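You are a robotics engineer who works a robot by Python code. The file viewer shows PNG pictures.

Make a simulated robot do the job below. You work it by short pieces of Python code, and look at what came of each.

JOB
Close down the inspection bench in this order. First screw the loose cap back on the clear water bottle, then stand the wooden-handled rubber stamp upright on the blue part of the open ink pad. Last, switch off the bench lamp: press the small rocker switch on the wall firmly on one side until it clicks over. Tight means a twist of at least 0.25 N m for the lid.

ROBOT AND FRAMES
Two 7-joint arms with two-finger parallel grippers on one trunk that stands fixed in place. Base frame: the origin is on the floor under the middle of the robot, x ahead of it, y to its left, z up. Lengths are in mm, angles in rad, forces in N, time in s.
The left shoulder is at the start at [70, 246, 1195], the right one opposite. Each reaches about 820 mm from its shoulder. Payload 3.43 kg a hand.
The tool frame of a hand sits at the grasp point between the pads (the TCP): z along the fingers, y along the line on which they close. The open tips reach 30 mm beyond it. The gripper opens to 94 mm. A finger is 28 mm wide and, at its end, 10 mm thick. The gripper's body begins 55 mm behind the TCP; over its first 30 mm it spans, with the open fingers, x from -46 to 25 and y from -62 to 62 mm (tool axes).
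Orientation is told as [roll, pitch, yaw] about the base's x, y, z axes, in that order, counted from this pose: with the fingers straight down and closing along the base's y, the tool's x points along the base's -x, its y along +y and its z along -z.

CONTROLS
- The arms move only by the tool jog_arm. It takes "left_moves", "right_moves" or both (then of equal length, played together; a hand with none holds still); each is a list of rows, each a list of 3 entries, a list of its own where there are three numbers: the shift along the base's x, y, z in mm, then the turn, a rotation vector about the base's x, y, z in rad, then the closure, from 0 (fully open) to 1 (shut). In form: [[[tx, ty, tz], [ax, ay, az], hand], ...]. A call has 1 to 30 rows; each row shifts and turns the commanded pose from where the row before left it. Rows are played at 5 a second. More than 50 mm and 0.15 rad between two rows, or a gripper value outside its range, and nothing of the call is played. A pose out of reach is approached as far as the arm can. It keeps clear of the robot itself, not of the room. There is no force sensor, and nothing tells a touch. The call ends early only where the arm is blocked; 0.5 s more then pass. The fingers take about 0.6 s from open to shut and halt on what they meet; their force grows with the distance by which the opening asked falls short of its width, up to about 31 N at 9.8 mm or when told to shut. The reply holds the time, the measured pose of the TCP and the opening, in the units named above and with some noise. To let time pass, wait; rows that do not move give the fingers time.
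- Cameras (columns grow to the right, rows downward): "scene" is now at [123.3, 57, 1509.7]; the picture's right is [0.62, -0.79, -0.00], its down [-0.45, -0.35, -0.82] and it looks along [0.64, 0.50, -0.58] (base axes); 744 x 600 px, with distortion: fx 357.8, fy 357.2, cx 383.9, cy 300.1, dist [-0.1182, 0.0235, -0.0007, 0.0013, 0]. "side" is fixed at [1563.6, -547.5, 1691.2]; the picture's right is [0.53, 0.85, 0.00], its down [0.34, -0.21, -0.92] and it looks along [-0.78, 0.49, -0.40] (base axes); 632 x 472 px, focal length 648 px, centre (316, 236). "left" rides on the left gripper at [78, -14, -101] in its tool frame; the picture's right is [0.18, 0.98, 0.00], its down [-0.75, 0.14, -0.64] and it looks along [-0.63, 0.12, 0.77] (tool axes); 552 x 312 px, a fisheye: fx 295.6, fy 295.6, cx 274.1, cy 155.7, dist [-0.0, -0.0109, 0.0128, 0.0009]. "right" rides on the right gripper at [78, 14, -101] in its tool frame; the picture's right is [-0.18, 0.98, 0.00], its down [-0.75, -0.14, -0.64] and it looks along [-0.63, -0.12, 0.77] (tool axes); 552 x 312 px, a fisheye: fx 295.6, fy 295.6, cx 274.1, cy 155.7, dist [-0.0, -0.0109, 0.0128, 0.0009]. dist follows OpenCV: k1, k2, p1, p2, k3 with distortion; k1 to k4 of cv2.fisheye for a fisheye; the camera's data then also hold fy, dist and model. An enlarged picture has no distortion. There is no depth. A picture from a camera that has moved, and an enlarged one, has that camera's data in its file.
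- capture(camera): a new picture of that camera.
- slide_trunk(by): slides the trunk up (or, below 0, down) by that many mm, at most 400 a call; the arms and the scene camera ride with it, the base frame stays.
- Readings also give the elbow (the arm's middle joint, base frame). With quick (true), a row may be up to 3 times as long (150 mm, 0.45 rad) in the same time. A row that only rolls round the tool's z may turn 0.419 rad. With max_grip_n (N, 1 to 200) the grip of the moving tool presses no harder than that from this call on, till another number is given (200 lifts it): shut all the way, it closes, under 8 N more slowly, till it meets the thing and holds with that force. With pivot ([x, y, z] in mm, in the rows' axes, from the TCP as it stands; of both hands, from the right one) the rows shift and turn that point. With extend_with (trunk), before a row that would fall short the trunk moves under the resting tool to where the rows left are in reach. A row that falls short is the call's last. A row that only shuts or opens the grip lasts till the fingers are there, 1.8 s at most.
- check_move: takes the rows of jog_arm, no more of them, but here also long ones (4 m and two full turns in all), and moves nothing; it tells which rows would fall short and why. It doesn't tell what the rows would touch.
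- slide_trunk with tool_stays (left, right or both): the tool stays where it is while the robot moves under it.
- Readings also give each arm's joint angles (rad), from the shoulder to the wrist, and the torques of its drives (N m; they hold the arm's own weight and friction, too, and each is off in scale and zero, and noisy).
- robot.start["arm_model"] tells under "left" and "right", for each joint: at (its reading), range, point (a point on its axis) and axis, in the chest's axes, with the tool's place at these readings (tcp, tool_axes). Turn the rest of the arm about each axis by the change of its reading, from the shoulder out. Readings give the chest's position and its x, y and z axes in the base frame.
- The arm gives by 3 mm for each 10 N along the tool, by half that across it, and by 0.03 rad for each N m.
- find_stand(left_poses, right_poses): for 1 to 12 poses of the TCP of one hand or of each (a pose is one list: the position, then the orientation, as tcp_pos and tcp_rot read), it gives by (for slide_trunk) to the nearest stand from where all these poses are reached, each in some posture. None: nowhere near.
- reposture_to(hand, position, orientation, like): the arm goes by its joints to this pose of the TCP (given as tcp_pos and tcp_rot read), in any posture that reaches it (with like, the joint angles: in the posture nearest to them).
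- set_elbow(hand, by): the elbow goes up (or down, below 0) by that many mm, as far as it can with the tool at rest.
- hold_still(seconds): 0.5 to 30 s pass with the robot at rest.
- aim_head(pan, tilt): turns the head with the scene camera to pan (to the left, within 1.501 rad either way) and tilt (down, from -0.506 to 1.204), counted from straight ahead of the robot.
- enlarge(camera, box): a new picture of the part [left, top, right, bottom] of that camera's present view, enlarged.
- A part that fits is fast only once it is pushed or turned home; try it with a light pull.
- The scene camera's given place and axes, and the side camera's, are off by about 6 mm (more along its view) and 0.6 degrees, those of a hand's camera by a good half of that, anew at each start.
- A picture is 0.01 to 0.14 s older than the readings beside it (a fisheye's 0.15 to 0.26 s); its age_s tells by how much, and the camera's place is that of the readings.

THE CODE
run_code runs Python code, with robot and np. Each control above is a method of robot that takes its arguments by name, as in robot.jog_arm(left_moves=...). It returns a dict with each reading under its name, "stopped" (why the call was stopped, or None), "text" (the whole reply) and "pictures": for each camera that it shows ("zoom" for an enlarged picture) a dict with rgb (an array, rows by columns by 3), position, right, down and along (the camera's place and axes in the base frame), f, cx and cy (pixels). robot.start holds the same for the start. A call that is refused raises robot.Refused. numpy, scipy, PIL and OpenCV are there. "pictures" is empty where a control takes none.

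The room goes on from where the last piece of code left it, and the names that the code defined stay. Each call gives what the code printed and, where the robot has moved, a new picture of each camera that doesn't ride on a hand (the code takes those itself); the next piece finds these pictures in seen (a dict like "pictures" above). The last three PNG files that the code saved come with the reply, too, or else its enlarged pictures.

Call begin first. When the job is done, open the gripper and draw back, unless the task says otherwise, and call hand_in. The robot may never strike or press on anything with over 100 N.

Request:
begin()

```text
The code runs in /workdir/runs/start0.
t: 0.0
left_tcp_pos: [362.1, 461.7, 1312.8]
left_tcp_rot: [0.0, 0.0, 0.0]
left_opening: 93.9
left_joint angles: [2.955, -0.206, -0.894, 1.614, 0.888, -1.908, -0.267]
left_joint torques: [8.56, -2.82, -1.41, -5.48, 0.13, 0.03, 0.03]
left_elbow: [141.8, 210.7, 1475.7]
right_tcp_pos: [528.1, -363.4, 1351.5]
right_tcp_rot: [0.0, 0.001, 0.0]
right_opening: 94.1
right_joint angles: [2.639, 0.501, 0.565, 0.92, 1.501, 2.436, 2.293]
right_joint torques: [13.88, -6.51, 4.87, -4.48, -0.07, -0.07, -0.06]
right_elbow: [219.4, -371.1, 1410.2]
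trunk travel left (down, up): [-775.0, 65.0]
chest position: [0.2, -0.1, 1194.5]
chest axes: [[1.0, 0.0, -0.0001], [0.0, 1.0, 0.0], [0.0001, 0.0, 1.0]]
head pan, tilt: [0.663, 0.614]
at 0 s; pictures: scene, side
```

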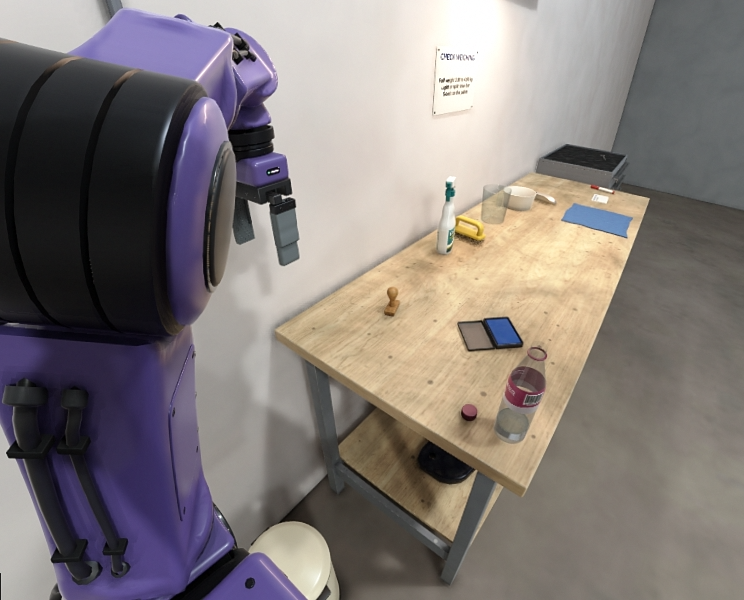

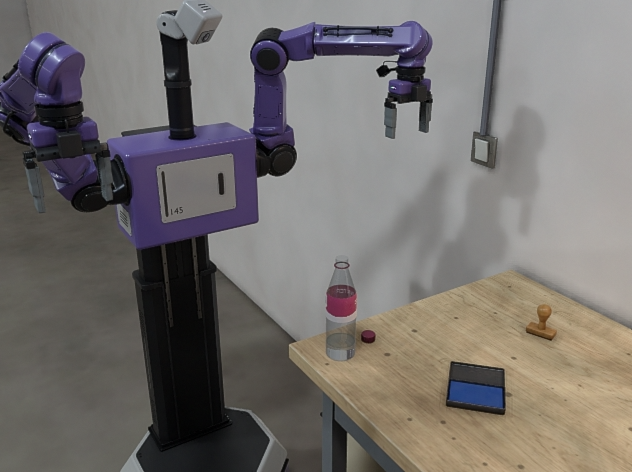

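```python
import json
print(robot.start.keys())
for k,v in robot.start.items():
    if k not in ('pictures','text'): print(k, v)
for c,p in robot.start['pictures'].items():
    print(c,{k:(v if k!='rgb' else v.shape) for k,v in p.items()})
r=robot.enlarge(camera='side',box=[300,240,420,370])
r=robot.enlarge(camera='side',box=[430,280,580,420])
r=robot.enlarge(camera='side',box=[445,110,525,190])
print({k:(v if k!='rgb' else v.shape) for k,v in r['pictures']['zoom'].items()})
```

```text
dict_keys(['stopped', 'text', 't', 'left_tcp_pos', 'left_tcp_rot', 'left_opening', 'left_joint angles', 'left_joint torques', 'left_elbow', 'right_tcp_pos', 'right_tcp_rot', 'right_opening', 'right_joint angles', 'right_joint torques', 'right_elbow', 'trunk travel left (down, up)', 'chest position', 'chest axes', 'head pan, tilt', 'pictures', 'arm_model'])
stopped None
t 0.0
left_tcp_pos [362.1, 461.7, 1312.8]
left_tcp_rot [0.0, 0.0, 0.0]
left_opening 93.9
left_joint angles [2.955, -0.206, -0.894, 1.614, 0.888, -1.908, -0.267]
left_joint torques [8.56, -2.82, -1.41, -5.48, 0.13, 0.03, 0.03]
left_elbow [141.8, 210.7, 1475.7]
right_tcp_pos [528.1, -363.4, 1351.5]
right_tcp_rot [0.0, 0.001, 0.0]
right_opening 94.1
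right_joint angles [2.639, 0.501, 0.565, 0.92, 1.501, 2.436, 2.293]
right_joint torques [13.88, -6.51, 4.87, -4.48, -0.07, -0.07, -0.06]
right_elbow [219.4, -371.1, 1410.2]
trunk travel left (down, up) [-775.0, 65.0]
chest position [0.2, -0.1, 1194.5]
chest axes [[1.0, 0.0, -0.0001], [0.0, 1.0, 0.0], [0.0001, 0.0, 1.0]]
head pan, tilt [0.663, 0.614]
arm_model {'left': {'at': [2.95484, -0.20682, -0.89396, 1.61478, 0.88872, -1.90834, -0.26669], 'range': [[-1.15192, 2.96706], [-0.40143, 2.56563], [-2.56563, 2.56563], [0.03491, 2.51327], [-2.86234, 2.86234], [-2.86234, 2.86234], [-3.00197, 3.00197]], 'point': [[69.9, 177.1, 0.1], [69.9, 246.3, 0.1], [85.6, 228.5, 83.6], [141.6, 209.5, 279.7], [215.9, 287.0, 308.1], [360.7, 462.4, 307.8], [360.7, 462.4, 252.8]], 'axis': [[0.0, -1.0, 0.0], [-0.9826, 0.0, 0.1856], [-0.1816, 0.2053, -0.9617], [-0.7422, 0.613, 0.271], [-0.6365, -0.7712, 0.0013], [0.2278, -0.8357, 0.4998], [-0.0002, -0.0005, 1.0]], 'slides': [False, False, False, False, False, False, False], 'tcp': [360.7, 462.5, 117.8], 'tool_axes': [[-1.0, 0.0004, -0.0002], [0.0004, 1.0, 0.0005], [0.0002, 0.0005, -1.0]]}, 'right': {'at': [2.63929, 0.50108, 0.56549, 0.92014, 1.50046, 2.43648, 2.29354], 'range': [[-1.15192, 2.96706], [-0.40143, 2.56563], [-2.56563, 2.56563], [0.03491, 2.51327], [-2.86234, 2.86234], [-2.86234, 2.86234], [-3.00197, 3.00197]], 'point': [[69.9, -177.0, 0.1], [69.9, -246.3, 0.1], [106.5, -288.0, 66.9], [217.7, -371.4, 217.3], [313.1, -382.3, 273.1], [527.6, -363.5, 346.3], [527.7, -363.4, 291.3]], 'axis': [[0.0, -1.0, 0.0], [0.8765, 0.0, -0.4814], [0.4222, -0.4804, 0.7688], [-0.2743, 0.7406, 0.6134], [0.9432, 0.0829, 0.3217], [0.6503, 0.5725, -0.4994], [0.0009, 0.0003, -1.0]], 'slides': [False, False, False, False, False, False, False], 'tcp': [527.8,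 -363.4, 156.3], 'tool_axes': [[-1.0, 0.0007, -0.0009], [0.0008, 1.0, 0.0003], [0.0009, 0.0003, -1.0]]}}
scene {'position': array([ 123.3,   57. , 1509.7]), 'right': array([ 6.154e-01, -7.882e-01, -1.000e-04]), 'down': array([-0.4544, -0.3547, -0.8171]), 'along': array([ 0.644 ,  0.5029, -0.5765]), 'f': 357.8, 'cx': 383.9, 'cy': 300.1, 'fy': 357.2, 'dist': array([-0.1182,  0.0235, -0.0007,  0.0013,  0.    ]), 'model': 'radial', 'age_s': 0.021, 'rgb': (600, 744, 3)}
right {'position': array([ 451.3, -348.6, 1450.5]), 'right': array([0.1851, 0.9827, 0.0013]), 'down': array([ 0.7534, -0.1428,  0.642 ]), 'along': array([ 0.631 , -0.1179, -0.7668]), 'f': 295.6, 'cx': 274.1, 'cy': 155.7, 'fy': 295.6, 'dist': array([-0.    , -0.0109,  0.0128,  0.0009]), 'model': 'fisheye', 'age_s': 0.212, 'rgb': (312, 552, 3)}
left {'position': array([ 284. ,  448.3, 1413.4]), 'right': array([-1.841e-01,  9.829e-01,  7.000e-04]), 'down': array([0.754 , 0.1407, 0.6416]), 'along': array([ 0.6305,  0.1187, -0.7671]), 'f': 295.6, 'cx': 274.1, 'cy': 155.7, 'fy': 295.6, 'dist': array([-0.    , -0.0109,  0.0128,  0.0009]), 'model': 'fisheye', 'age_s': 0.203, 'rgb': (312, 552, 3)}
side {'position': array([1563.6, -547.5, 1691.2]), 'right': array([0.5312, 0.8473, 0.    ]), 'down': array([ 0.3404, -0.2134, -0.9157]), 'along': array([-0.7759,  0.4864, -0.4018]), 'f': 648.4, 'cx': 316.0, 'cy': 236.0, 'age_s': 0.043, 'rgb': (472, 632, 3)}
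{'position': array([1563.6, -547.5, 1691.2]), 'right': array([0.5312, 0.8473, 0.    ]), 'down': array([ 0.3404, -0.2134, -0.9157]), 'along': array([-0.7759,  0.4864, -0.4018]), 'f': 3825.6, 'cx': -681.1, 'cy': 743.4, 'age_s': 0.043, 'rgb': (472, 632, 3)}
at 0 s; pictures: 002_zoom.png, 003_zoom.png, 004_zoom.png
```

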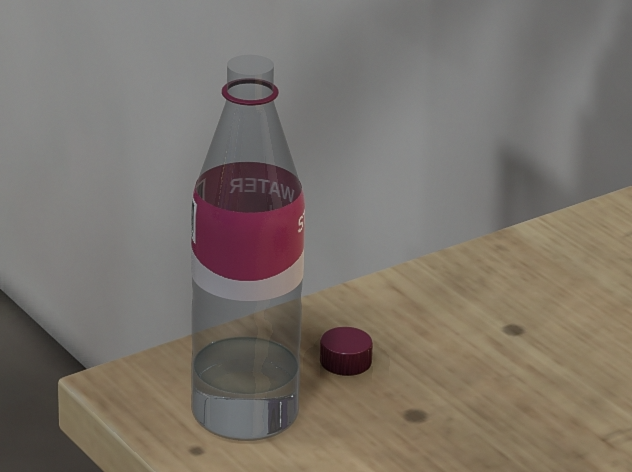

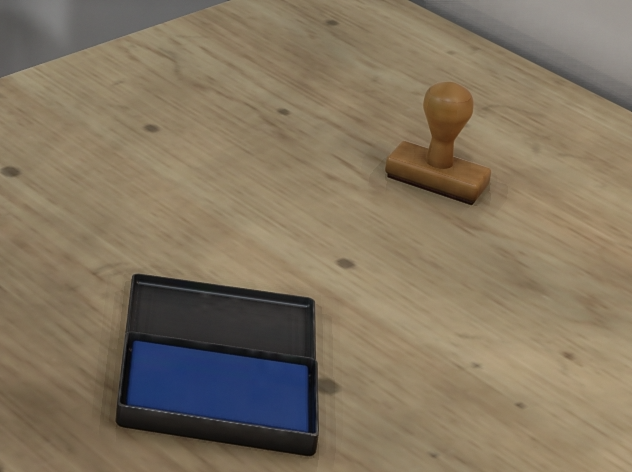

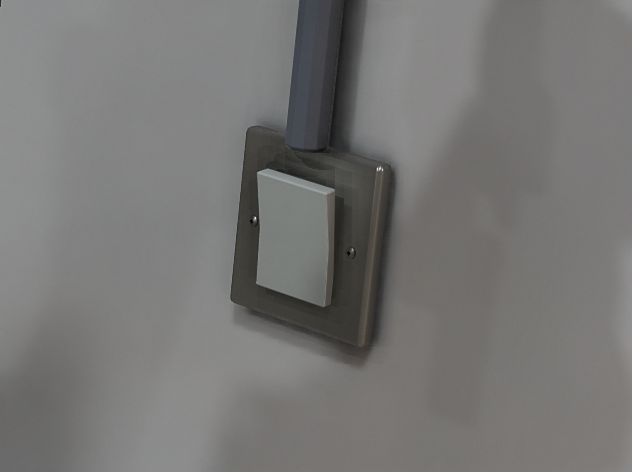

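```python
import cv2
from PIL import Image
from scipy.spatial.transform import Rotation as Rot
np.set_printoptions(precision=3,suppress=True,linewidth=150)
def Kof(p): return np.array([[p['f'],0,p['cx']],[0,p.get('fy',p['f']),p['cy']],[0,0,1.]])
def Rof(p): return np.array([p['right'],p['down'],p['along']],float)
def ray(p,u,v):
    m=p.get('model'); pt=np.array([[[u,v]]],float)
    if m=='fisheye': n=cv2.fisheye.undistortPoints(pt,Kof(p),np.array(p['dist'],float))[0,0]
    elif m=='radial': n=cv2.undistortPointsIter(pt,Kof(p),np.array(p['dist'],float),None,None,(3,100,1e-9))[0,0]
    else: n=np.array([(u-p['cx'])/p['f'],(v-p['cy'])/p.get('fy',p['f'])])
    d=Rof(p).T@np.array([n[0],n[1],1.]); return np.array(p['position'],float),d/np.linalg.norm(d)
def proj(p,X):
    X=np.atleast_2d(np.array(X,float)); c=(X-np.array(p['position']))@Rof(p).T
    m=p.get('model')
    if m=='fisheye': o=cv2.fisheye.projectPoints(c[None],np.zeros(3),np.zeros(3),Kof(p),np.array(p['dist'],float))[0][0]
    elif m=='radial': o=cv2.projectPoints(c,np.zeros(3),np.zeros(3),Kof(p),np.array(p['dist'],float))[0][:,0]
    else: o=np.c_[c[:,0]/c[:,2]*p['f']+p['cx'],c[:,1]/c[:,2]*p.get('fy',p['f'])+p['cy']]
    return o
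def tri(*rs):
    A=np.zeros((3,3));b=np.zeros(3)
    for o,d in rs:
        M=np.eye(3)-np.outer(d,d);A+=M;b+=M@o
    X=np.linalg.solve(A,b)
    return X,[float(np.round(np.linalg.norm(np.cross(X-o,d)),1)) for o,d in rs]
def onz(r,z): o,d=r; return o+d*(z-o[2])/d[2]
def ony(r,y): o,d=r; return o+d*(y-o[1])/d[1]
S0=robot.start['pictures']['scene'];D0=robot.start['pictures']['side']
for n,a,b in [('cap',(469,410),(368,334.5)),('mouth',(538,350),(342,258)),('stamp top',(392,289),(544,307)),('corner R',(524,489),(290,345)),('corner L',(276,329),(514,270)),('blue',(502,332),(476,395))]:
    print(n,tri(ray(S0,*a),ray(D0,*b)))
z1=robot.enlarge(camera='scene',box=[440,335,570,450])['pictures']['zoom']
z2=robot.enlarge(camera='scene',box=[370,265,540,365])['pictures']['zoom']
```

```text
cap (array([587.023, 200.329, 916.192]), [0.0, 0.0])
mouth (array([ 595.81 ,  117.663, 1126.444]), [3.1, 3.1])
stamp top (array([775.901, 538.721, 974.541]), [0.0, 0.0])
corner R (array([506.153,  46.432, 897.115]), [1.2, 1.2])
corner L (array([520.387, 735.521, 902.018]), [2.5, 2.5])
blue (array([866.694, 248.926, 913.065]), [1.9, 1.9])
at 0 s; pictures: 005_zoom.png, 006_zoom.png
```

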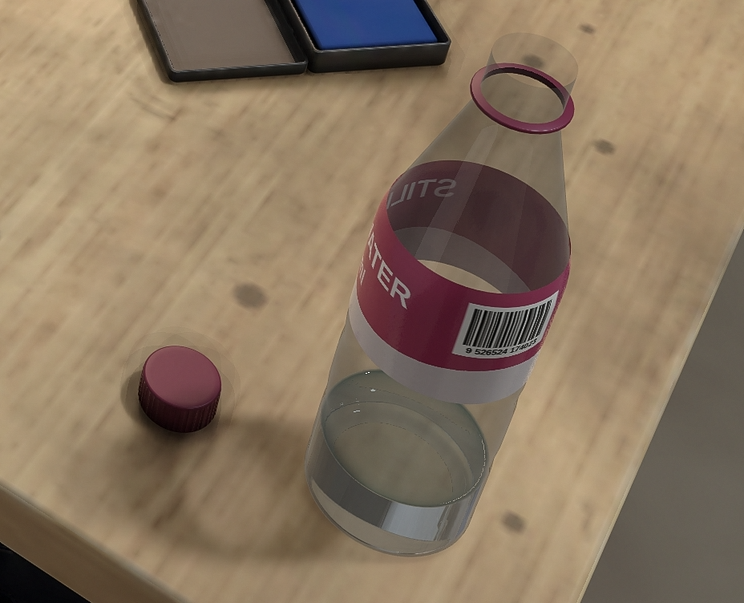

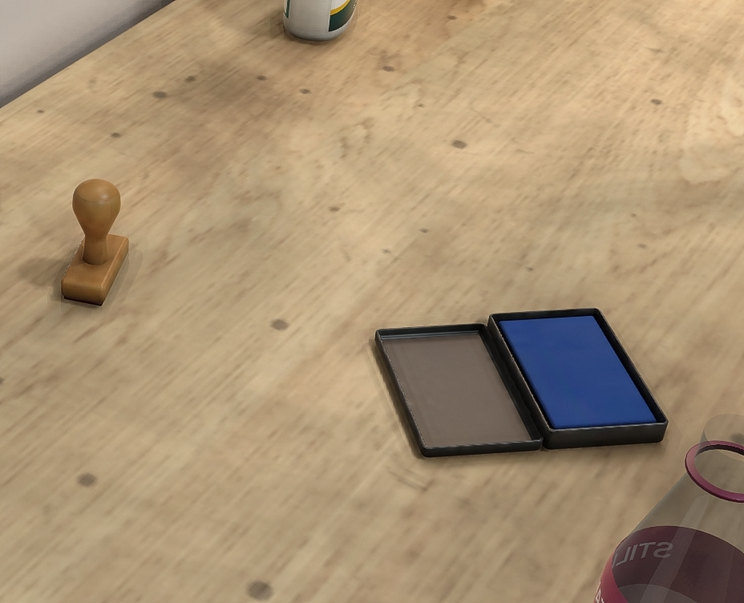

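```python
def cap(c):
    return robot.capture(camera=c)['pictures'][c]
def save(p,name,scale=1):
    im=Image.fromarray(np.array(p['rgb'] if isinstance(p,dict) else p,dtype=np.uint8))
    if scale!=1: im=im.resize((int(im.width*scale),int(im.height*scale)),Image.LANCZOS)
    im.save(name)
R0=np.diag([-1.,1,-1])
def rpy2R(rpy): return Rot.from_euler('xyz',rpy).as_matrix()@R0
def R2rpy(R): return Rot.from_matrix(R@R0.T).as_euler('xyz')
def Rzy(z,y):
    z=np.array(z,float);z/=np.linalg.norm(z);y=np.array(y,float);y-=z*(y@z);y/=np.linalg.norm(y)
    return np.c_[np.cross(y,z),y,z]
L=cap('left');Rr=cap('right');save(L,'l.png',2);save(Rr,'r.png',2)
print(ony(ray(D0,483,150),750))
for name,lp in [('cap',[[587,200,932,0,0,0]]),('mouth',[[595,118,1145,0,0,0]]),('stamp',[[776,538,960,0,0,0]]),('pad',[[867,249,975,0,0,0]])]:
    print(name,robot.find_stand(left_poses=lp)['text'])
for yaw in [0.3,0.7,1.0,1.57]:
    R=Rzy([np.cos(yaw),np.sin(yaw),0],[-np.sin(yaw),np.cos(yaw),0])
    print(yaw,R2rpy(R),R[:,0],robot.find_stand(right_poses=[[595,118,990]+list(R2rpy(R))])['text'])
```

```text
[ 352.309  750.    1194.906]
cap by: 0.0
mouth by: 0.0
stamp by: None
pad by: None
solution.py:74: UserWarning: Gimbal lock detected. Setting third angle to zero since it is not possible to uniquely determine all angles.
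0.3 [ 0.3   -1.571  0.   ] [ 0.  0. -1.] by: 0.0
0.7 [ 0.7   -1.571  0.   ] [ 0.  0. -1.] by: 0.0
1.0 [ 1.    -1.571  0.   ] [ 0.  0. -1.] by: -100.0
1.57 [ 1.57  -1.571  0.   ] [ 0.  0. -1.] by: -200.0
at 0 s; pictures: scene, side, l.png, r.png
```

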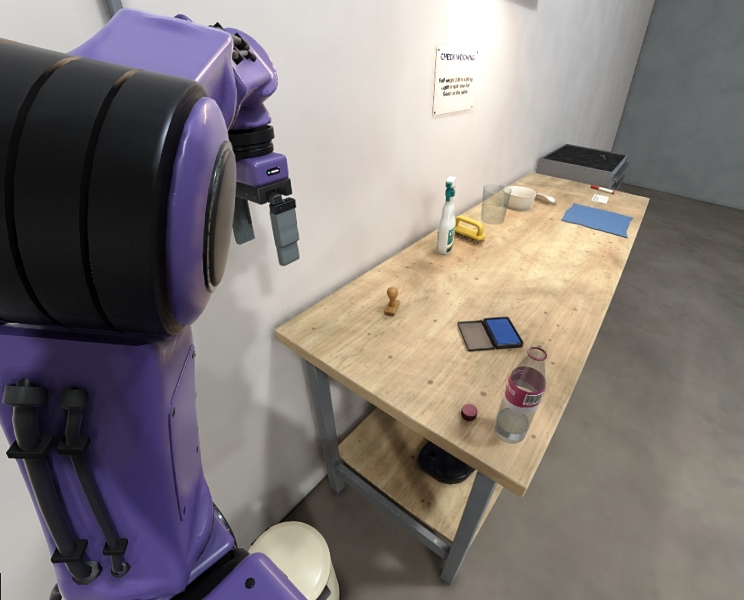

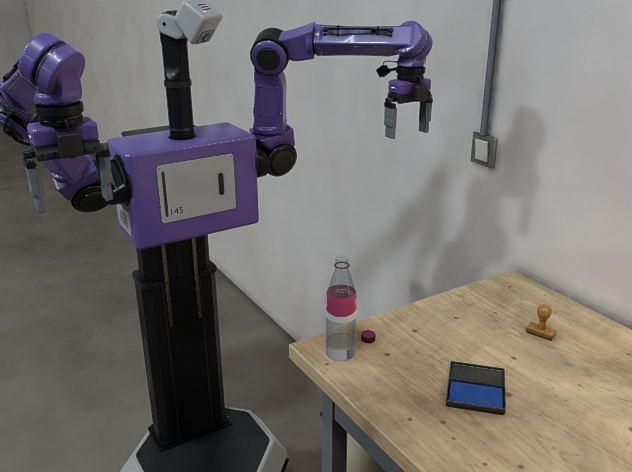

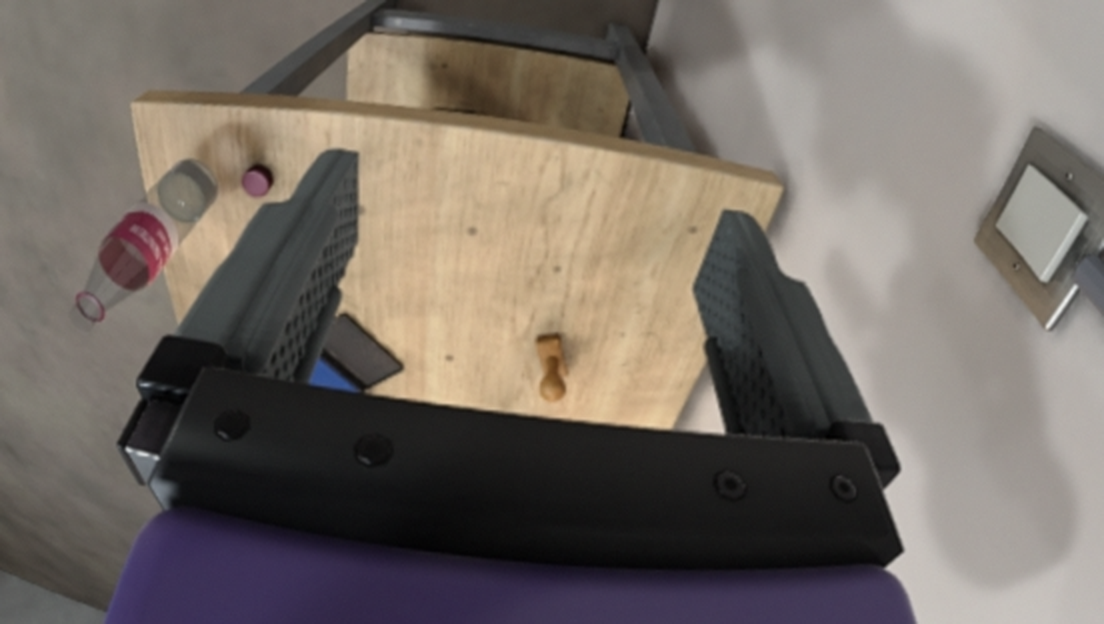

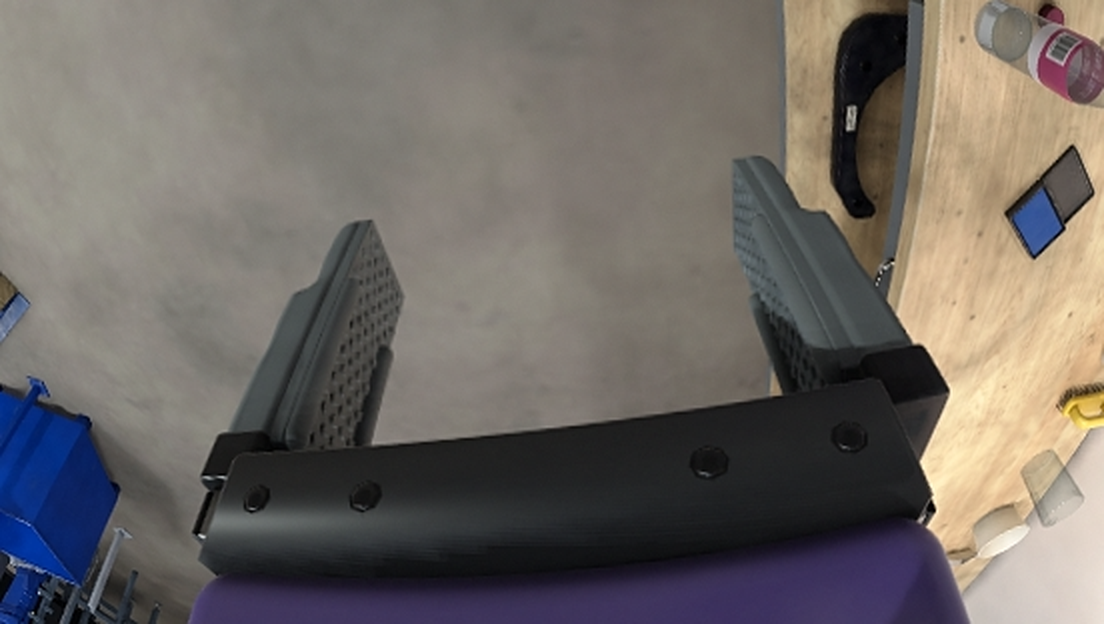

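```python
from scipy.optimize import least_squares
AM=robot.start['arm_model']
def fk(h,q,cz=1194.5):
    m=AM[h];R=np.eye(3);t=np.zeros(3);pts=[]
    for i in range(7):
        p=np.array(m['point'][i]);a=np.array(m['axis'][i]);a=a/np.linalg.norm(a)
        pts.append(R@p+t)
        Ri=Rot.from_rotvec(a*(q[i]-m['at'][i])).as_matrix()
        t=R@(p-Ri@p)+t;R=R@Ri
    o=np.array([0,0,cz])
    return R@np.array(m['tcp'])+t+o, R@np.array(m['tool_axes']).T, np.array(pts)+o
for h in ('left','right'):
    print(fk(h,robot.start[h+'_joint angles']))
    print(fk(h,np.zeros(7)))
def ik(h,P,R,cz,q0,w=0.02):
    rg=np.array(AM[h]['range'])
    def f(q):
        p,r,_=fk(h,q,cz)
        return np.r_[(p-P),200*Rot.from_matrix(r@R.T).as_rotvec(),w*(q-q0)]
    s=least_squares(f,np.clip(q0,rg[:,0]+1e-3,rg[:,1]-1e-3),bounds=(rg[:,0],rg[:,1]))
    return s.x,np.linalg.norm(s.fun[:6])
def Rlean(yaw,pitch,camup=True):
    # pitch: below horizontal
    z=[np.cos(yaw)*np.cos(pitch),np.sin(yaw)*np.cos(pitch),-np.sin(pitch)]
    y=np.array([-np.sin(yaw),np.cos(yaw),0])
    return Rzy(z,-y if camup else y)
import warnings;warnings.filterwarnings('ignore')
for nm,P,yaw in [('stamp',[776,538,960],0.39),('pad',[867,249,975],0.0)]:
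  for pd in [10,20,30,40,50,60]:
    R=Rlean(yaw,np.radians(pd))
    print(nm,pd,robot.find_stand(left_poses=[P+list(R2rpy(R))])['text'])
```

```text
(array([ 360.718,  462.799, 1312.427]), array([[-1.   ,  0.001,  0.001],
       [ 0.001,  1.   ,  0.001],
       [-0.001,  0.001, -1.   ]]), array([[  69.9  ,  177.1  , 1194.6  ],
       [  69.9  ,  246.3  , 1194.6  ],
       [  85.589,  228.57 , 1278.117],
       [ 141.56 ,  209.737, 1474.241],
       [ 215.843,  287.242, 1502.672],
       [ 360.647,  462.639, 1502.427],
       [ 360.668,  462.656, 1447.427]]))
(array([ 69.933, 246.343, 380.655]), array([[-1.,  0.,  0.],
       [ 0.,  1.,  0.],
       [-0.,  0., -1.]]), array([[  69.9  ,  177.1  , 1194.6  ],
       [  69.9  ,  246.3  , 1194.6  ],
       [  69.976,  246.326, 1107.792],
       [  40.319,  246.272,  905.129],
       [  69.96 ,  246.337,  798.102],
       [  69.962,  246.326,  570.655],
       [  69.949,  246.305,  515.655]]))
(array([ 527.893, -363.498, 1350.624]), array([[-1.   ,  0.   ,  0.001],
       [ 0.   ,  1.   ,  0.   ],
       [-0.001,  0.   , -1.   ]]), array([[  69.9  , -177.   , 1194.6  ],
       [  69.9  , -246.3  , 1194.6  ],
       [ 106.521, -287.994, 1261.392],
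       [ 217.772, -371.39 , 1411.757],
       [ 313.191, -382.317, 1467.519],
       [ 527.729, -363.591, 1540.624],
       [ 527.819, -363.493, 1485.624]]))
(array([  69.997, -246.371,  380.676]), array([[-1.,  0., -0.],
       [-0.,  1.,  0.],
       [ 0.,  0., -1.]]), array([[  69.9  , -177.   , 1194.6  ],
       [  69.9  , -246.3  , 1194.6  ],
       [  69.982, -246.284, 1107.763],
       [  40.314, -246.299,  905.128],
       [  69.96 , -246.308,  798.101],
       [  69.995, -246.242,  570.676],
       [  70.023, -246.334,  515.676]]))
stamp 10 by: -200.0
stamp 20 by: -100.0
stamp 30 by: None
stamp 40 by: None
stamp 50 by: None
stamp 60 by: None
pad 10 by: None
pad 20 by: None
pad 30 by: None
pad 40 by: None
pad 50 by: None
pad 60 by: None
at 0 s; pictures: scene, side
```

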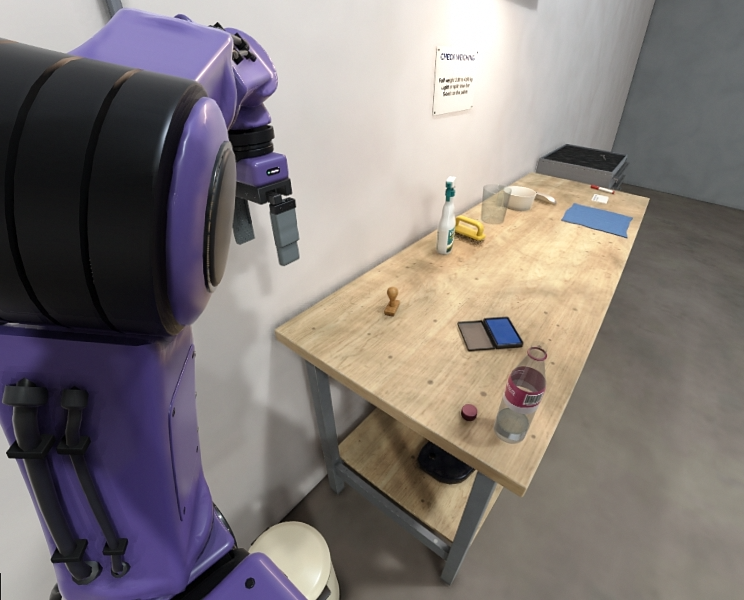

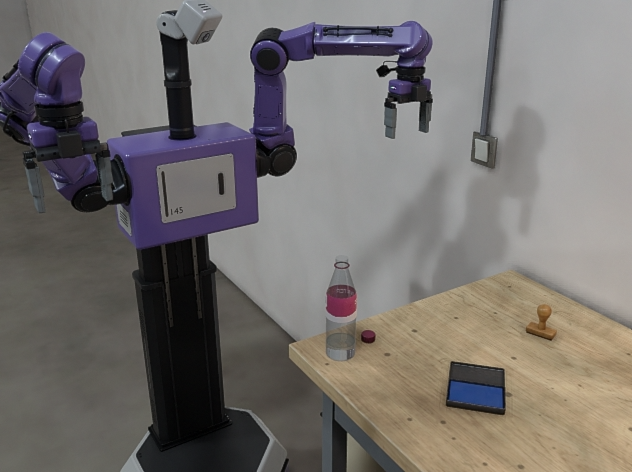

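```python
d1=robot.enlarge(camera='side',box=[300,240,420,370])['pictures']['zoom']
d2=robot.enlarge(camera='side',box=[430,280,580,420])['pictures']['zoom']
for n,a,b in [('b1',(499,320),(308,365)),('b2',(595,316),(307,432)),('b3',(657,421),(129,405)),('b4',(555,429),(133,342)),
              ('knob',(96,202),(448,104)),('sb',(62,289),(386,163)),('sb2',(103,294),(473,191)),('sb3',(129,241),(490,172))]:
    print(n,tri(ray(z2,*a),ray(d2,*b)))
for n,a,b in [('cap',(181,375),(346,340)),('ring',(522,97),(250,92)),('mouth',(533,59),(250,66)),('water',(404,437),(247,368))]:
    print(n,tri(ray(z1,*a),ray(d1,*b)))
for pd in [0,10,20,30]:
  for x in [830,840,850,860,870]:
    R=Rlean(0,np.radians(pd))
    print(pd,x,robot.find_stand(left_poses=[[x,249,975]+list(R2rpy(R))])['text'],end=' | ')
  print()
```

```text
b1 (array([882.857, 303.332, 917.477]), [1.7, 1.7])
b2 (array([924.353, 258.056, 917.076]), [1.9, 1.9])
b3 (array([853.838, 192.456, 915.911]), [2.1, 2.1])
b4 (array([811.29 , 235.593, 915.513]), [1.5, 1.5])
knob (array([777.084, 538.75 , 964.395]), [1.2, 1.2])
sb (array([742.982, 536.092, 908.31 ]), [5.8, 5.8])
sb2 (array([791.278, 548.413, 891.715]), [13.6, 13.6])
sb3 (array([810.756, 539.552, 923.402]), [9.0, 9.0])
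cap (array([587.174, 200.024, 918.154]), [0.8, 0.8])
ring (array([ 600.678,  116.092, 1113.564]), [1.3, 1.3])
mouth (array([ 600.542,  116.328, 1129.619]), [0.8, 0.8])
water (array([601.444, 116.506, 934.379]), [1.6, 1.6])
0 830 by: -200.0 | 0 840 by: -200.0 | 0 850 by: -200.0 | 0 860 by: None | 0 870 by: None | 
10 830 by: -200.0 | 10 840 by: -200.0 | 10 850 by: -200.0 | 10 860 by: None | 10 870 by: None | 
20 830 by: -100.0 | 20 840 by: -100.0 | 20 850 by: None | 20 860 by: None | 20 870 by: None | 
30 830 by: None | 30 840 by: None | 30 850 by: None | 30 860 by: None | 30 870 by: None |
at 0 s; pictures: scene, side, 031_zoom.png, 032_zoom.png
```

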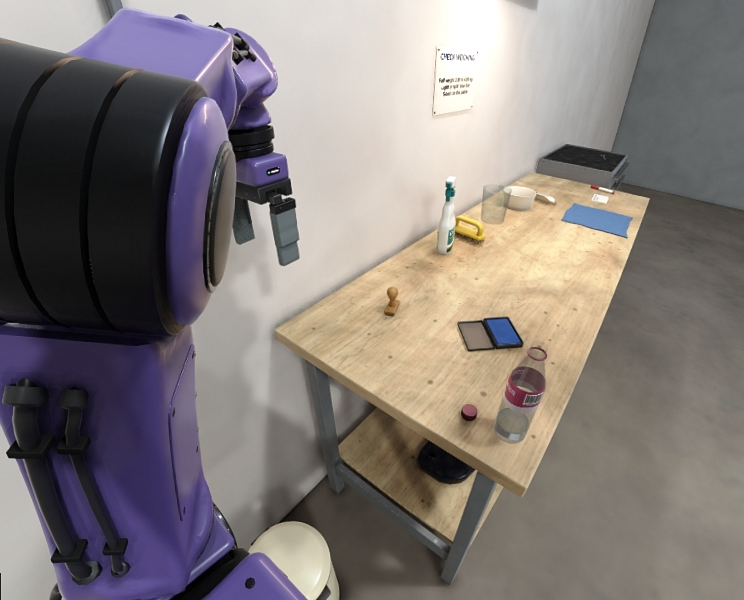

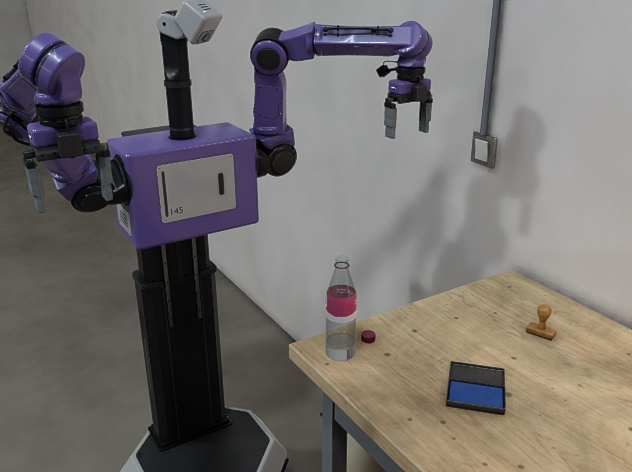

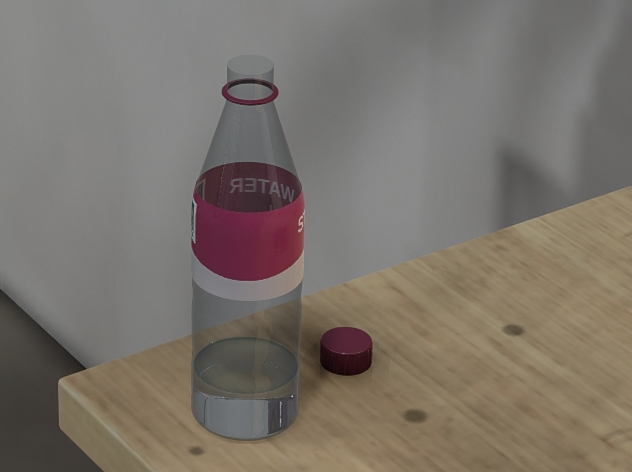

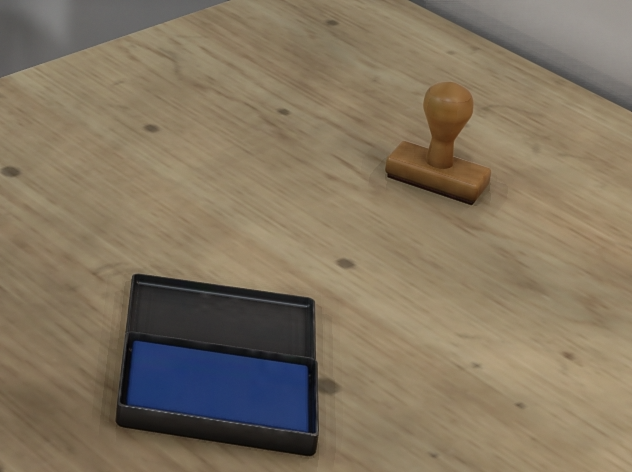

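```python
ST=dict(robot.start)
GR={'left':0.0,'right':0.0}
def upd(r):
    for k,v in r.items():
        if k not in('pictures',): ST[k]=v
    if r.get('stopped'): print('STOPPED:',r['stopped'])
    return r
def pose(h): return np.array(ST[h+'_tcp_pos'],float),rpy2R(ST[h+'_tcp_rot'])
def show(h):
    P,R=pose(h)
    print(h,'t',ST['t'],'P',P,'z',R[:,2],'y',R[:,1],'open',ST[h+'_opening'],'\n  q',ST[h+'_joint angles'],'tau',ST[h+'_joint torques'],'elbow',ST[h+'_elbow'],'chest',ST['chest position'][2])
def mkrows(dP,dr,g,step=30,astep=0.12,n=None):
    dP=np.array(dP,float);dr=np.array(dr,float)
    n=n or max(1,int(np.ceil(max(np.linalg.norm(dP)/step,np.linalg.norm(dr)/astep))))
    return [[(dP/n).tolist(),(dr/n).tolist(),float(g)] for _ in range(n)]
def play(h,rows,**kw):
    r=None
    for i in range(0,len(rows),30):
        r=upd(robot.jog_arm(**{h+'_moves':rows[i:i+30]},**kw))
        if r.get('stopped'): break
    return r
def rel(h,dP=(0,0,0),dr=(0,0,0),step=30,astep=0.12,n=None,**kw):
    return play(h,mkrows(dP,dr,GR[h],step,astep,n),**kw)
def delta(h,P,R=None):
    P0,Rc=pose(h)
    dr=np.zeros(3) if R is None else Rot.from_matrix(R@Rc.T).as_rotvec()
    return (np.zeros(3) if P is None else np.array(P,float)-P0),dr
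def goto(h,P,R=None,step=30,astep=0.12,**kw):
    dP,dr=delta(h,P,R); return rel(h,dP,dr,step,astep,**kw)
def chk(h,*poses):
    P0,Rc=pose(h);rows=[]
    for P,R in poses:
        R=Rc if R is None else R
        rows.append([(np.array(P,float)-P0).tolist(),Rot.from_matrix(R@Rc.T).as_rotvec().tolist(),GR[h]]);P0=np.array(P,float);Rc=R
    r=robot.check_move(**{h+'_moves':rows});print(r['text']);return r
def grip(h,g,**kw):
    GR[h]=g
    r=play(h,[[[0,0,0],[0,0,0],float(g)]],**kw);return r
def zoom(c,X,half=50,name=None):
    p=cap(c);u,v=proj(p,X)[0];H,W=p['rgb'].shape[:2]
    hw=half;hh=half*H/W
    u=min(max(u,hw),W-hw);v=min(max(v,hh),H-hh)
    z=robot.enlarge(camera=c,box=[int(round(u-hw)),int(round(v-hh)),int(round(u+hw)),int(round(v+hh))])['pictures']['zoom']
    if name: save(z,name)
    return z
def Rdown(yaw): return Rot.from_rotvec([0,0,yaw]).as_matrix()@R0
a=zoom('side',[362,462,1400],70,'a.png')
b=zoom('side',[528,-363,1430],90,'b.png')
chk('left',([500,320,1150],Rdown(0)),([587,200,1000],Rdown(-1.4)))
```

```text
every row is in reach
at 0 s; pictures: scene, side, a.png, b.png
```

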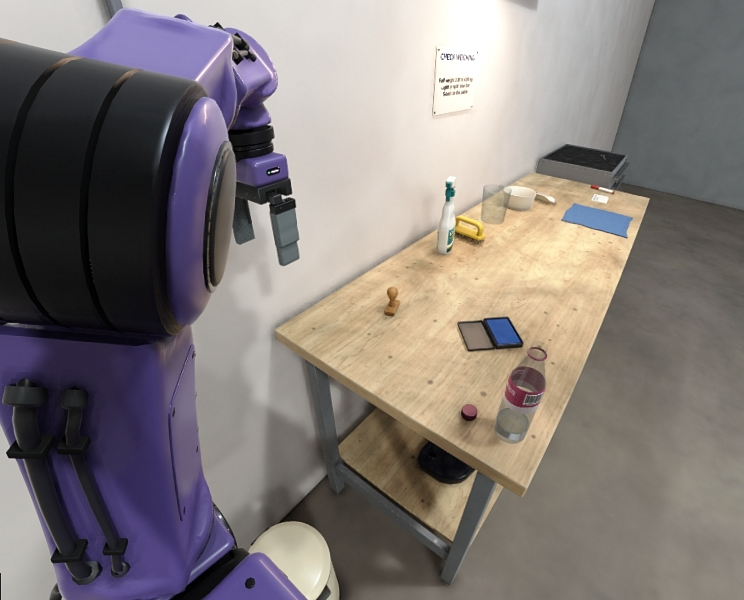

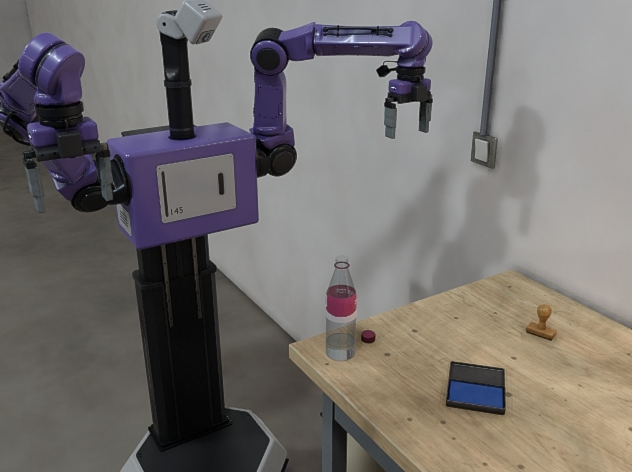

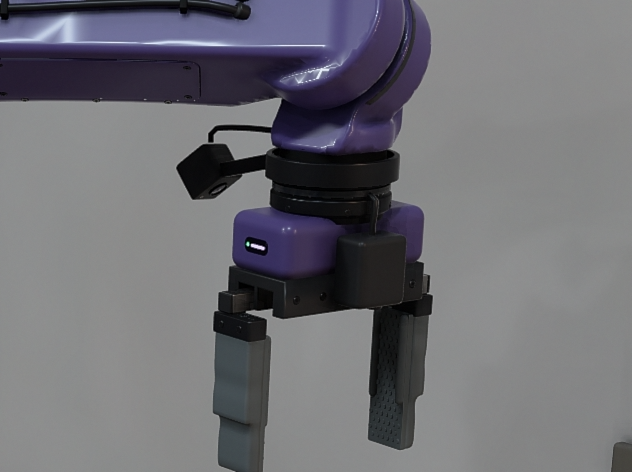

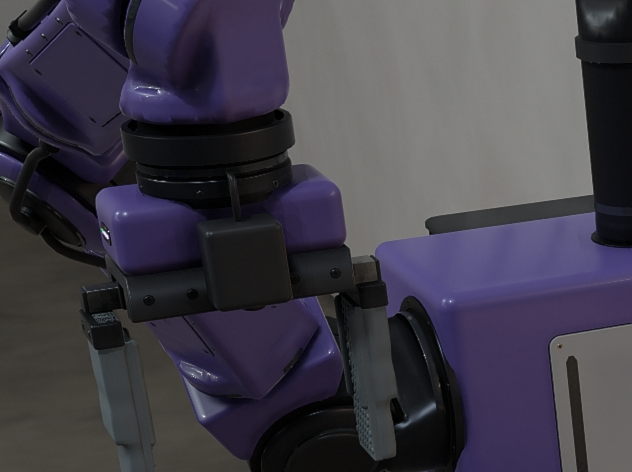

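```python
goto('left',[520,340,1180],Rdown(-0.6));show('left')
goto('left',[560,290,1080],Rdown(-1.4));show('left')
upd(robot.hold_still(seconds=0.5))
L1=cap('left');save(L1,'l.png',2)
print(proj(L1,[[587,200,917],[600,116,1113]])*2)
```

```text
left t 2.2 P [ 517.3  340.  1178.2] z [-0.002  0.    -1.   ] y [ 0.568  0.823 -0.001] open 93.9 
  q [2.66, -0.241, -0.51, 1.546, 0.892, -1.534, -0.663] tau [14.71, -0.45, -2.65, -4.83, 0.22, 0.08, -0.05] elbow [225.0, 188.6, 1436.6] chest 1194.9
left t 4.2 P [ 560.4  289.1 1082.2] z [ 0.    -0.001 -1.   ] y [0.985 0.17  0.   ] open 93.9 
  q [2.489, -0.188, -0.309, 1.497, 0.733, -1.265, -1.381] tau [17.25, 0.08, -2.1, -4.94, 0.17, 0.11, -0.02] elbow [267.7, 203.5, 1406.3] chest 1196.4
[[535.324 241.141]
 [491.75  671.731]]
at 5 s; pictures: scene, side, l.png
```

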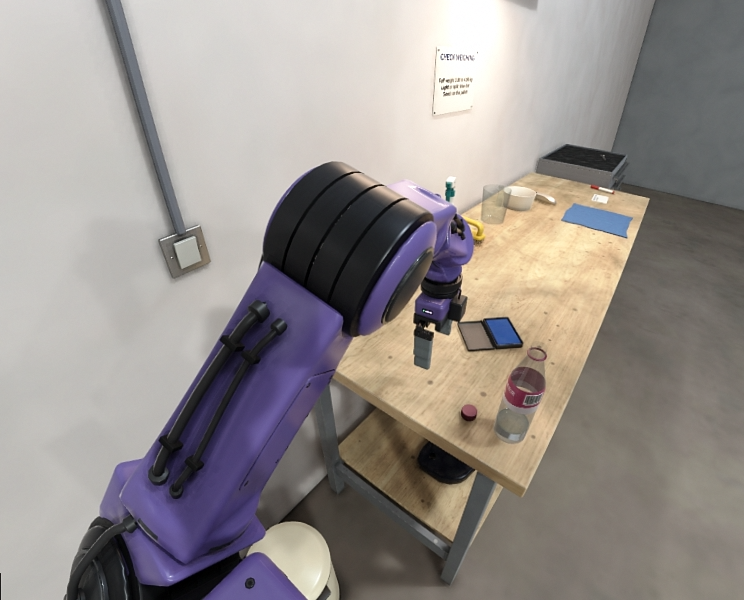

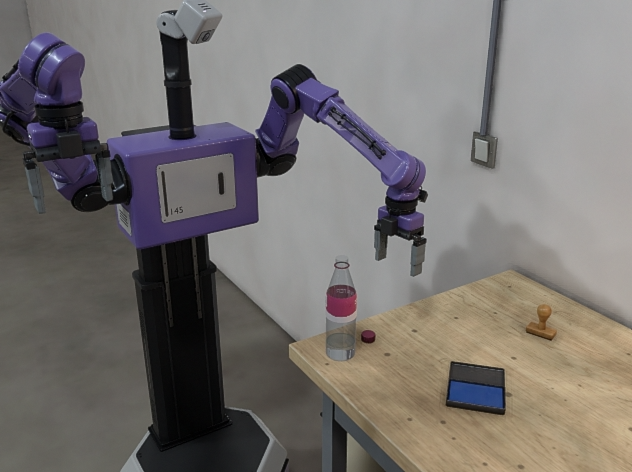

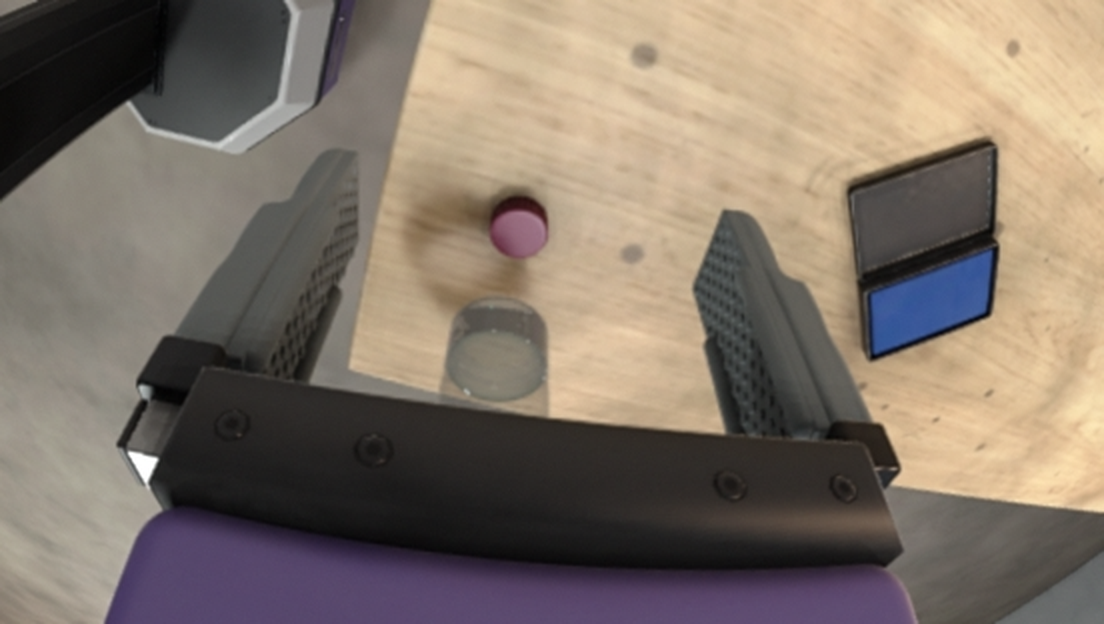

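```python
views=[]
def snap(h,hold=True):
    if hold: upd(robot.hold_still(seconds=0.5))
    p=cap(h);p['tcp']=pose(h);p['cam']=h;return p
L1['tcp']=pose('left');L1['cam']='left';views.append(L1)
for P,yaw in [([600,330,1010],-1.4),([600,340,1050],-0.3),([590,340,1050],0.9),([590,350,1050],1.6),([570,330,1130],0.2),([560,300,1080],-2.3)]:
    r=goto('left',P,None)
    y0=np.arctan2(-pose('left')[1][0,1],pose('left')[1][1,1])
    r=rel('left',dr=[0,0,yaw-y0],astep=0.2 if False else 0.14)
    show('left');views.append(snap('left'))
save(np.vstack([np.hstack([views[i]['rgb'],views[i+1]['rgb']]) for i in (1,3,5)]),'l.png')
```

```text
left t 6.8 P [ 599.5  332.3 1008.5] z [ 0.    -0.001 -1.   ] y [0.985 0.171 0.   ] open 93.9 
  q [2.232, -0.061, -0.337, 1.279, 0.684, -1.196, -1.429] tau [18.47, -1.01, -1.48, -4.98, 0.13, 0.05, -0.03] elbow [315.8, 238.9, 1352.7] chest 1196.4
left t 10.2 P [ 601.1  338.9 1051.8] z [ 0.002  0.001 -1.   ] y [0.291 0.957 0.002] open 93.9 
  q [2.253, -0.157, -0.494, 1.258, 0.902, -1.347, -0.368] tau [18.3, -0.81, -2.49, -4.85, 0.18, -0.03, -0.02] elbow [309.2, 215.9, 1357.3] chest 1193.9
left t 13.7 P [ 589.9  340.2 1048.7] z [-0.003  0.005 -1.   ] y [-0.783  0.622  0.006] open 93.9 
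  q [2.258, -0.204, -0.545, 1.316, 0.97, -1.346, 0.775] tau [18.01, 0.13, -2.73, -4.6, 0.16, -0.02, 0.0] elbow [310.2, 202.4, 1357.5] chest 1194.4
left t 16.8 P [ 590.   350.3 1051.1] z [-0.006  0.002 -1.   ] y [-0.999 -0.034  0.006] open 93.9 
  q [2.217, -0.23, -0.63, 1.304, 1.073, -1.389, 1.438] tau [18.85, -0.23, -3.04, -4.14, 0.13, 0.04, -0.03] elbow [314.4, 198.5, 1349.0] chest 1194.8
left t 21.2 P [ 570.   330.9 1131.2] z [ 0.004  0.003 -1.   ] y [-0.196  0.981  0.002] open 93.9 
  q [2.524, -0.059, -0.311, 1.363, 0.646, -1.421, 0.291] tau [16.1, -0.78, -1.25, -5.54, 0.11, -0.02, -0.04] elbow [263.3, 236.2, 1415.5] chest 1195.2
left t 26.7 P [ 560.   300.  1079.8] z [-0.001 -0.    -1.   ] y [ 0.746 -0.666 -0.001] open 93.9 
  q [2.522, 0.323, 0.166, 1.494, -0.052, -1.278, -1.796] tau [16.63, -1.72, 2.21, -4.69, 0.12, 0.01, 0.03] elbow [255.9, 337.2, 1402.9] chest 1195.2
at 27 s; pictures: scene, side, l.png
```

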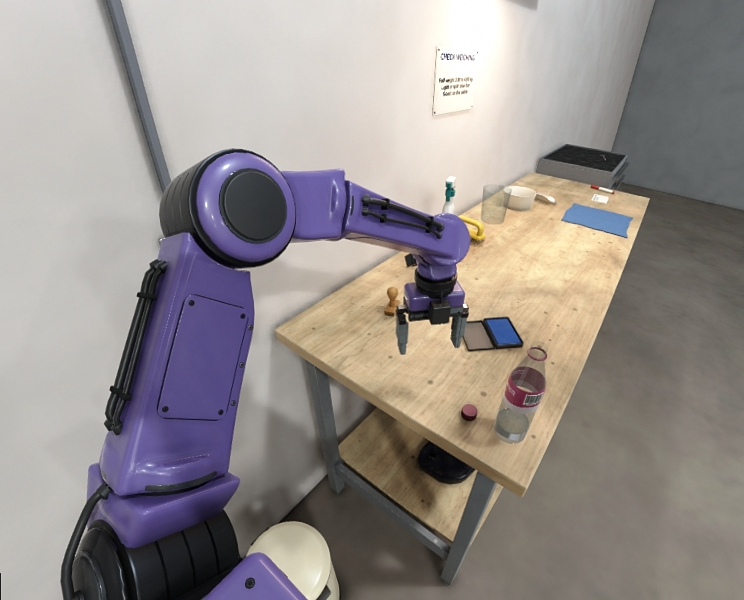

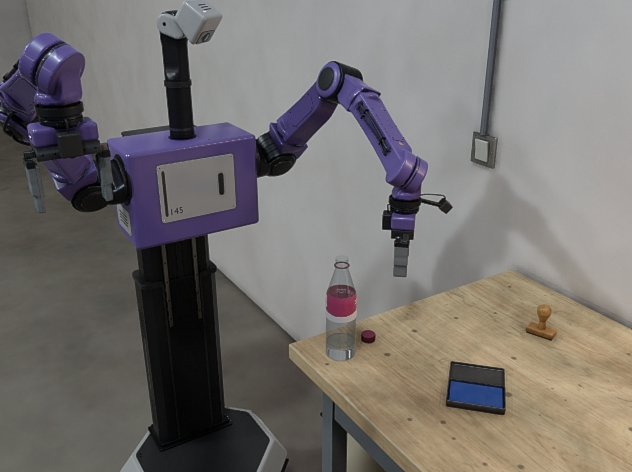

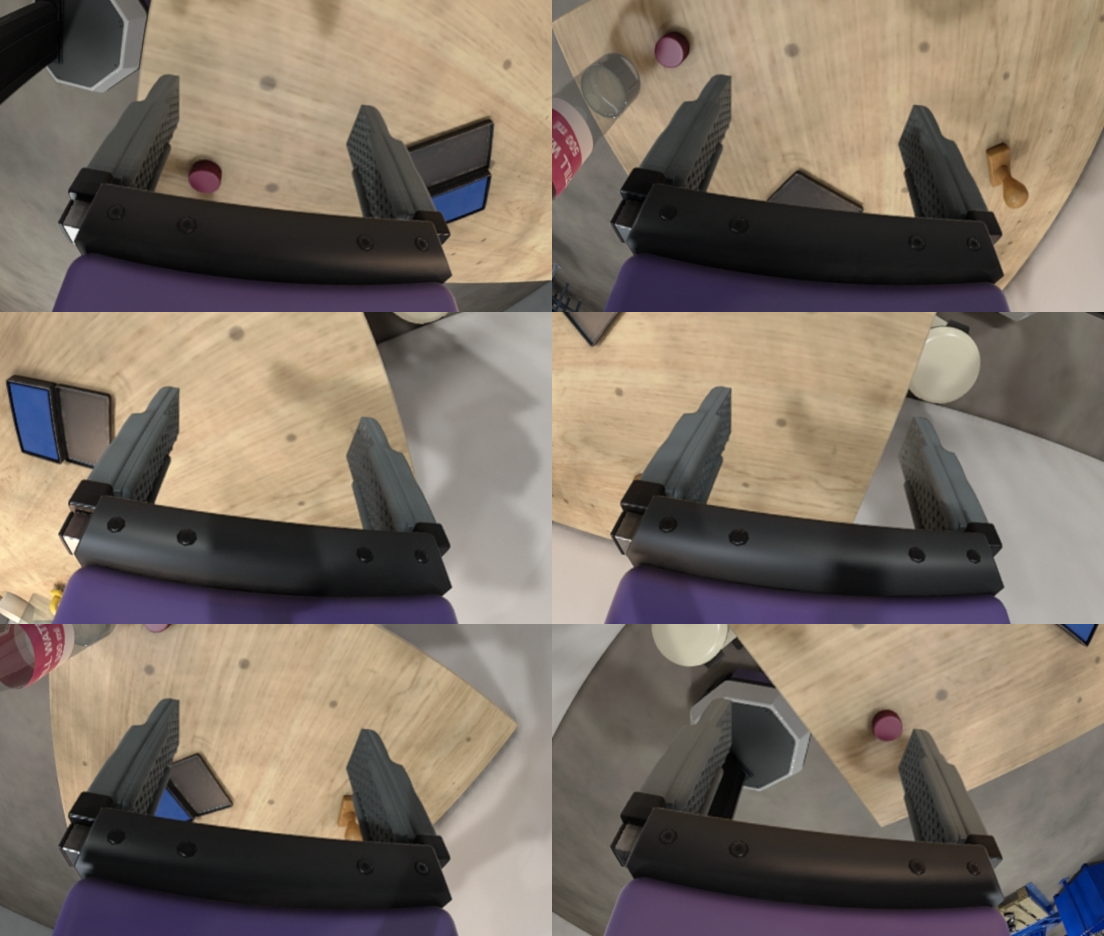

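```python
def ortho(p,z=900,x0=480,x1=1000,y0=20,y1=760,res=1.0):
    xs=np.arange(x1,x0,-res);ys=np.arange(y1,y0,-res)
    X,Y=np.meshgrid(xs,ys,indexing='ij')
    Pw=np.c_[X.ravel(),Y.ravel(),np.full(X.size,float(z))]
    c=(Pw-np.array(p['position']))@Rof(p).T
    uv=proj(p,Pw);uv[c[:,2]<=1]=-10
    m=uv.reshape(X.shape+(2,)).astype(np.float32)
    return cv2.remap(np.array(p['rgb'],np.uint8),m[...,0],m[...,1],cv2.INTER_CUBIC)
upd(robot.hold_still(seconds=0.5))
sA=robot.enlarge(camera='scene',box=[340,270,590,470])['pictures']['zoom']
dA=robot.enlarge(camera='side',box=[320,270,600,470])['pictures']['zoom']
os_=[ortho(v) for v in [views[0],views[2],views[3],views[5],sA,dA]]
save(np.vstack([np.hstack(os_[0:2]),np.hstack(os_[2:4]),np.hstack(os_[4:6])]),'o.png')
```

```text
at 28 s; pictures: scene, side, o.png
```

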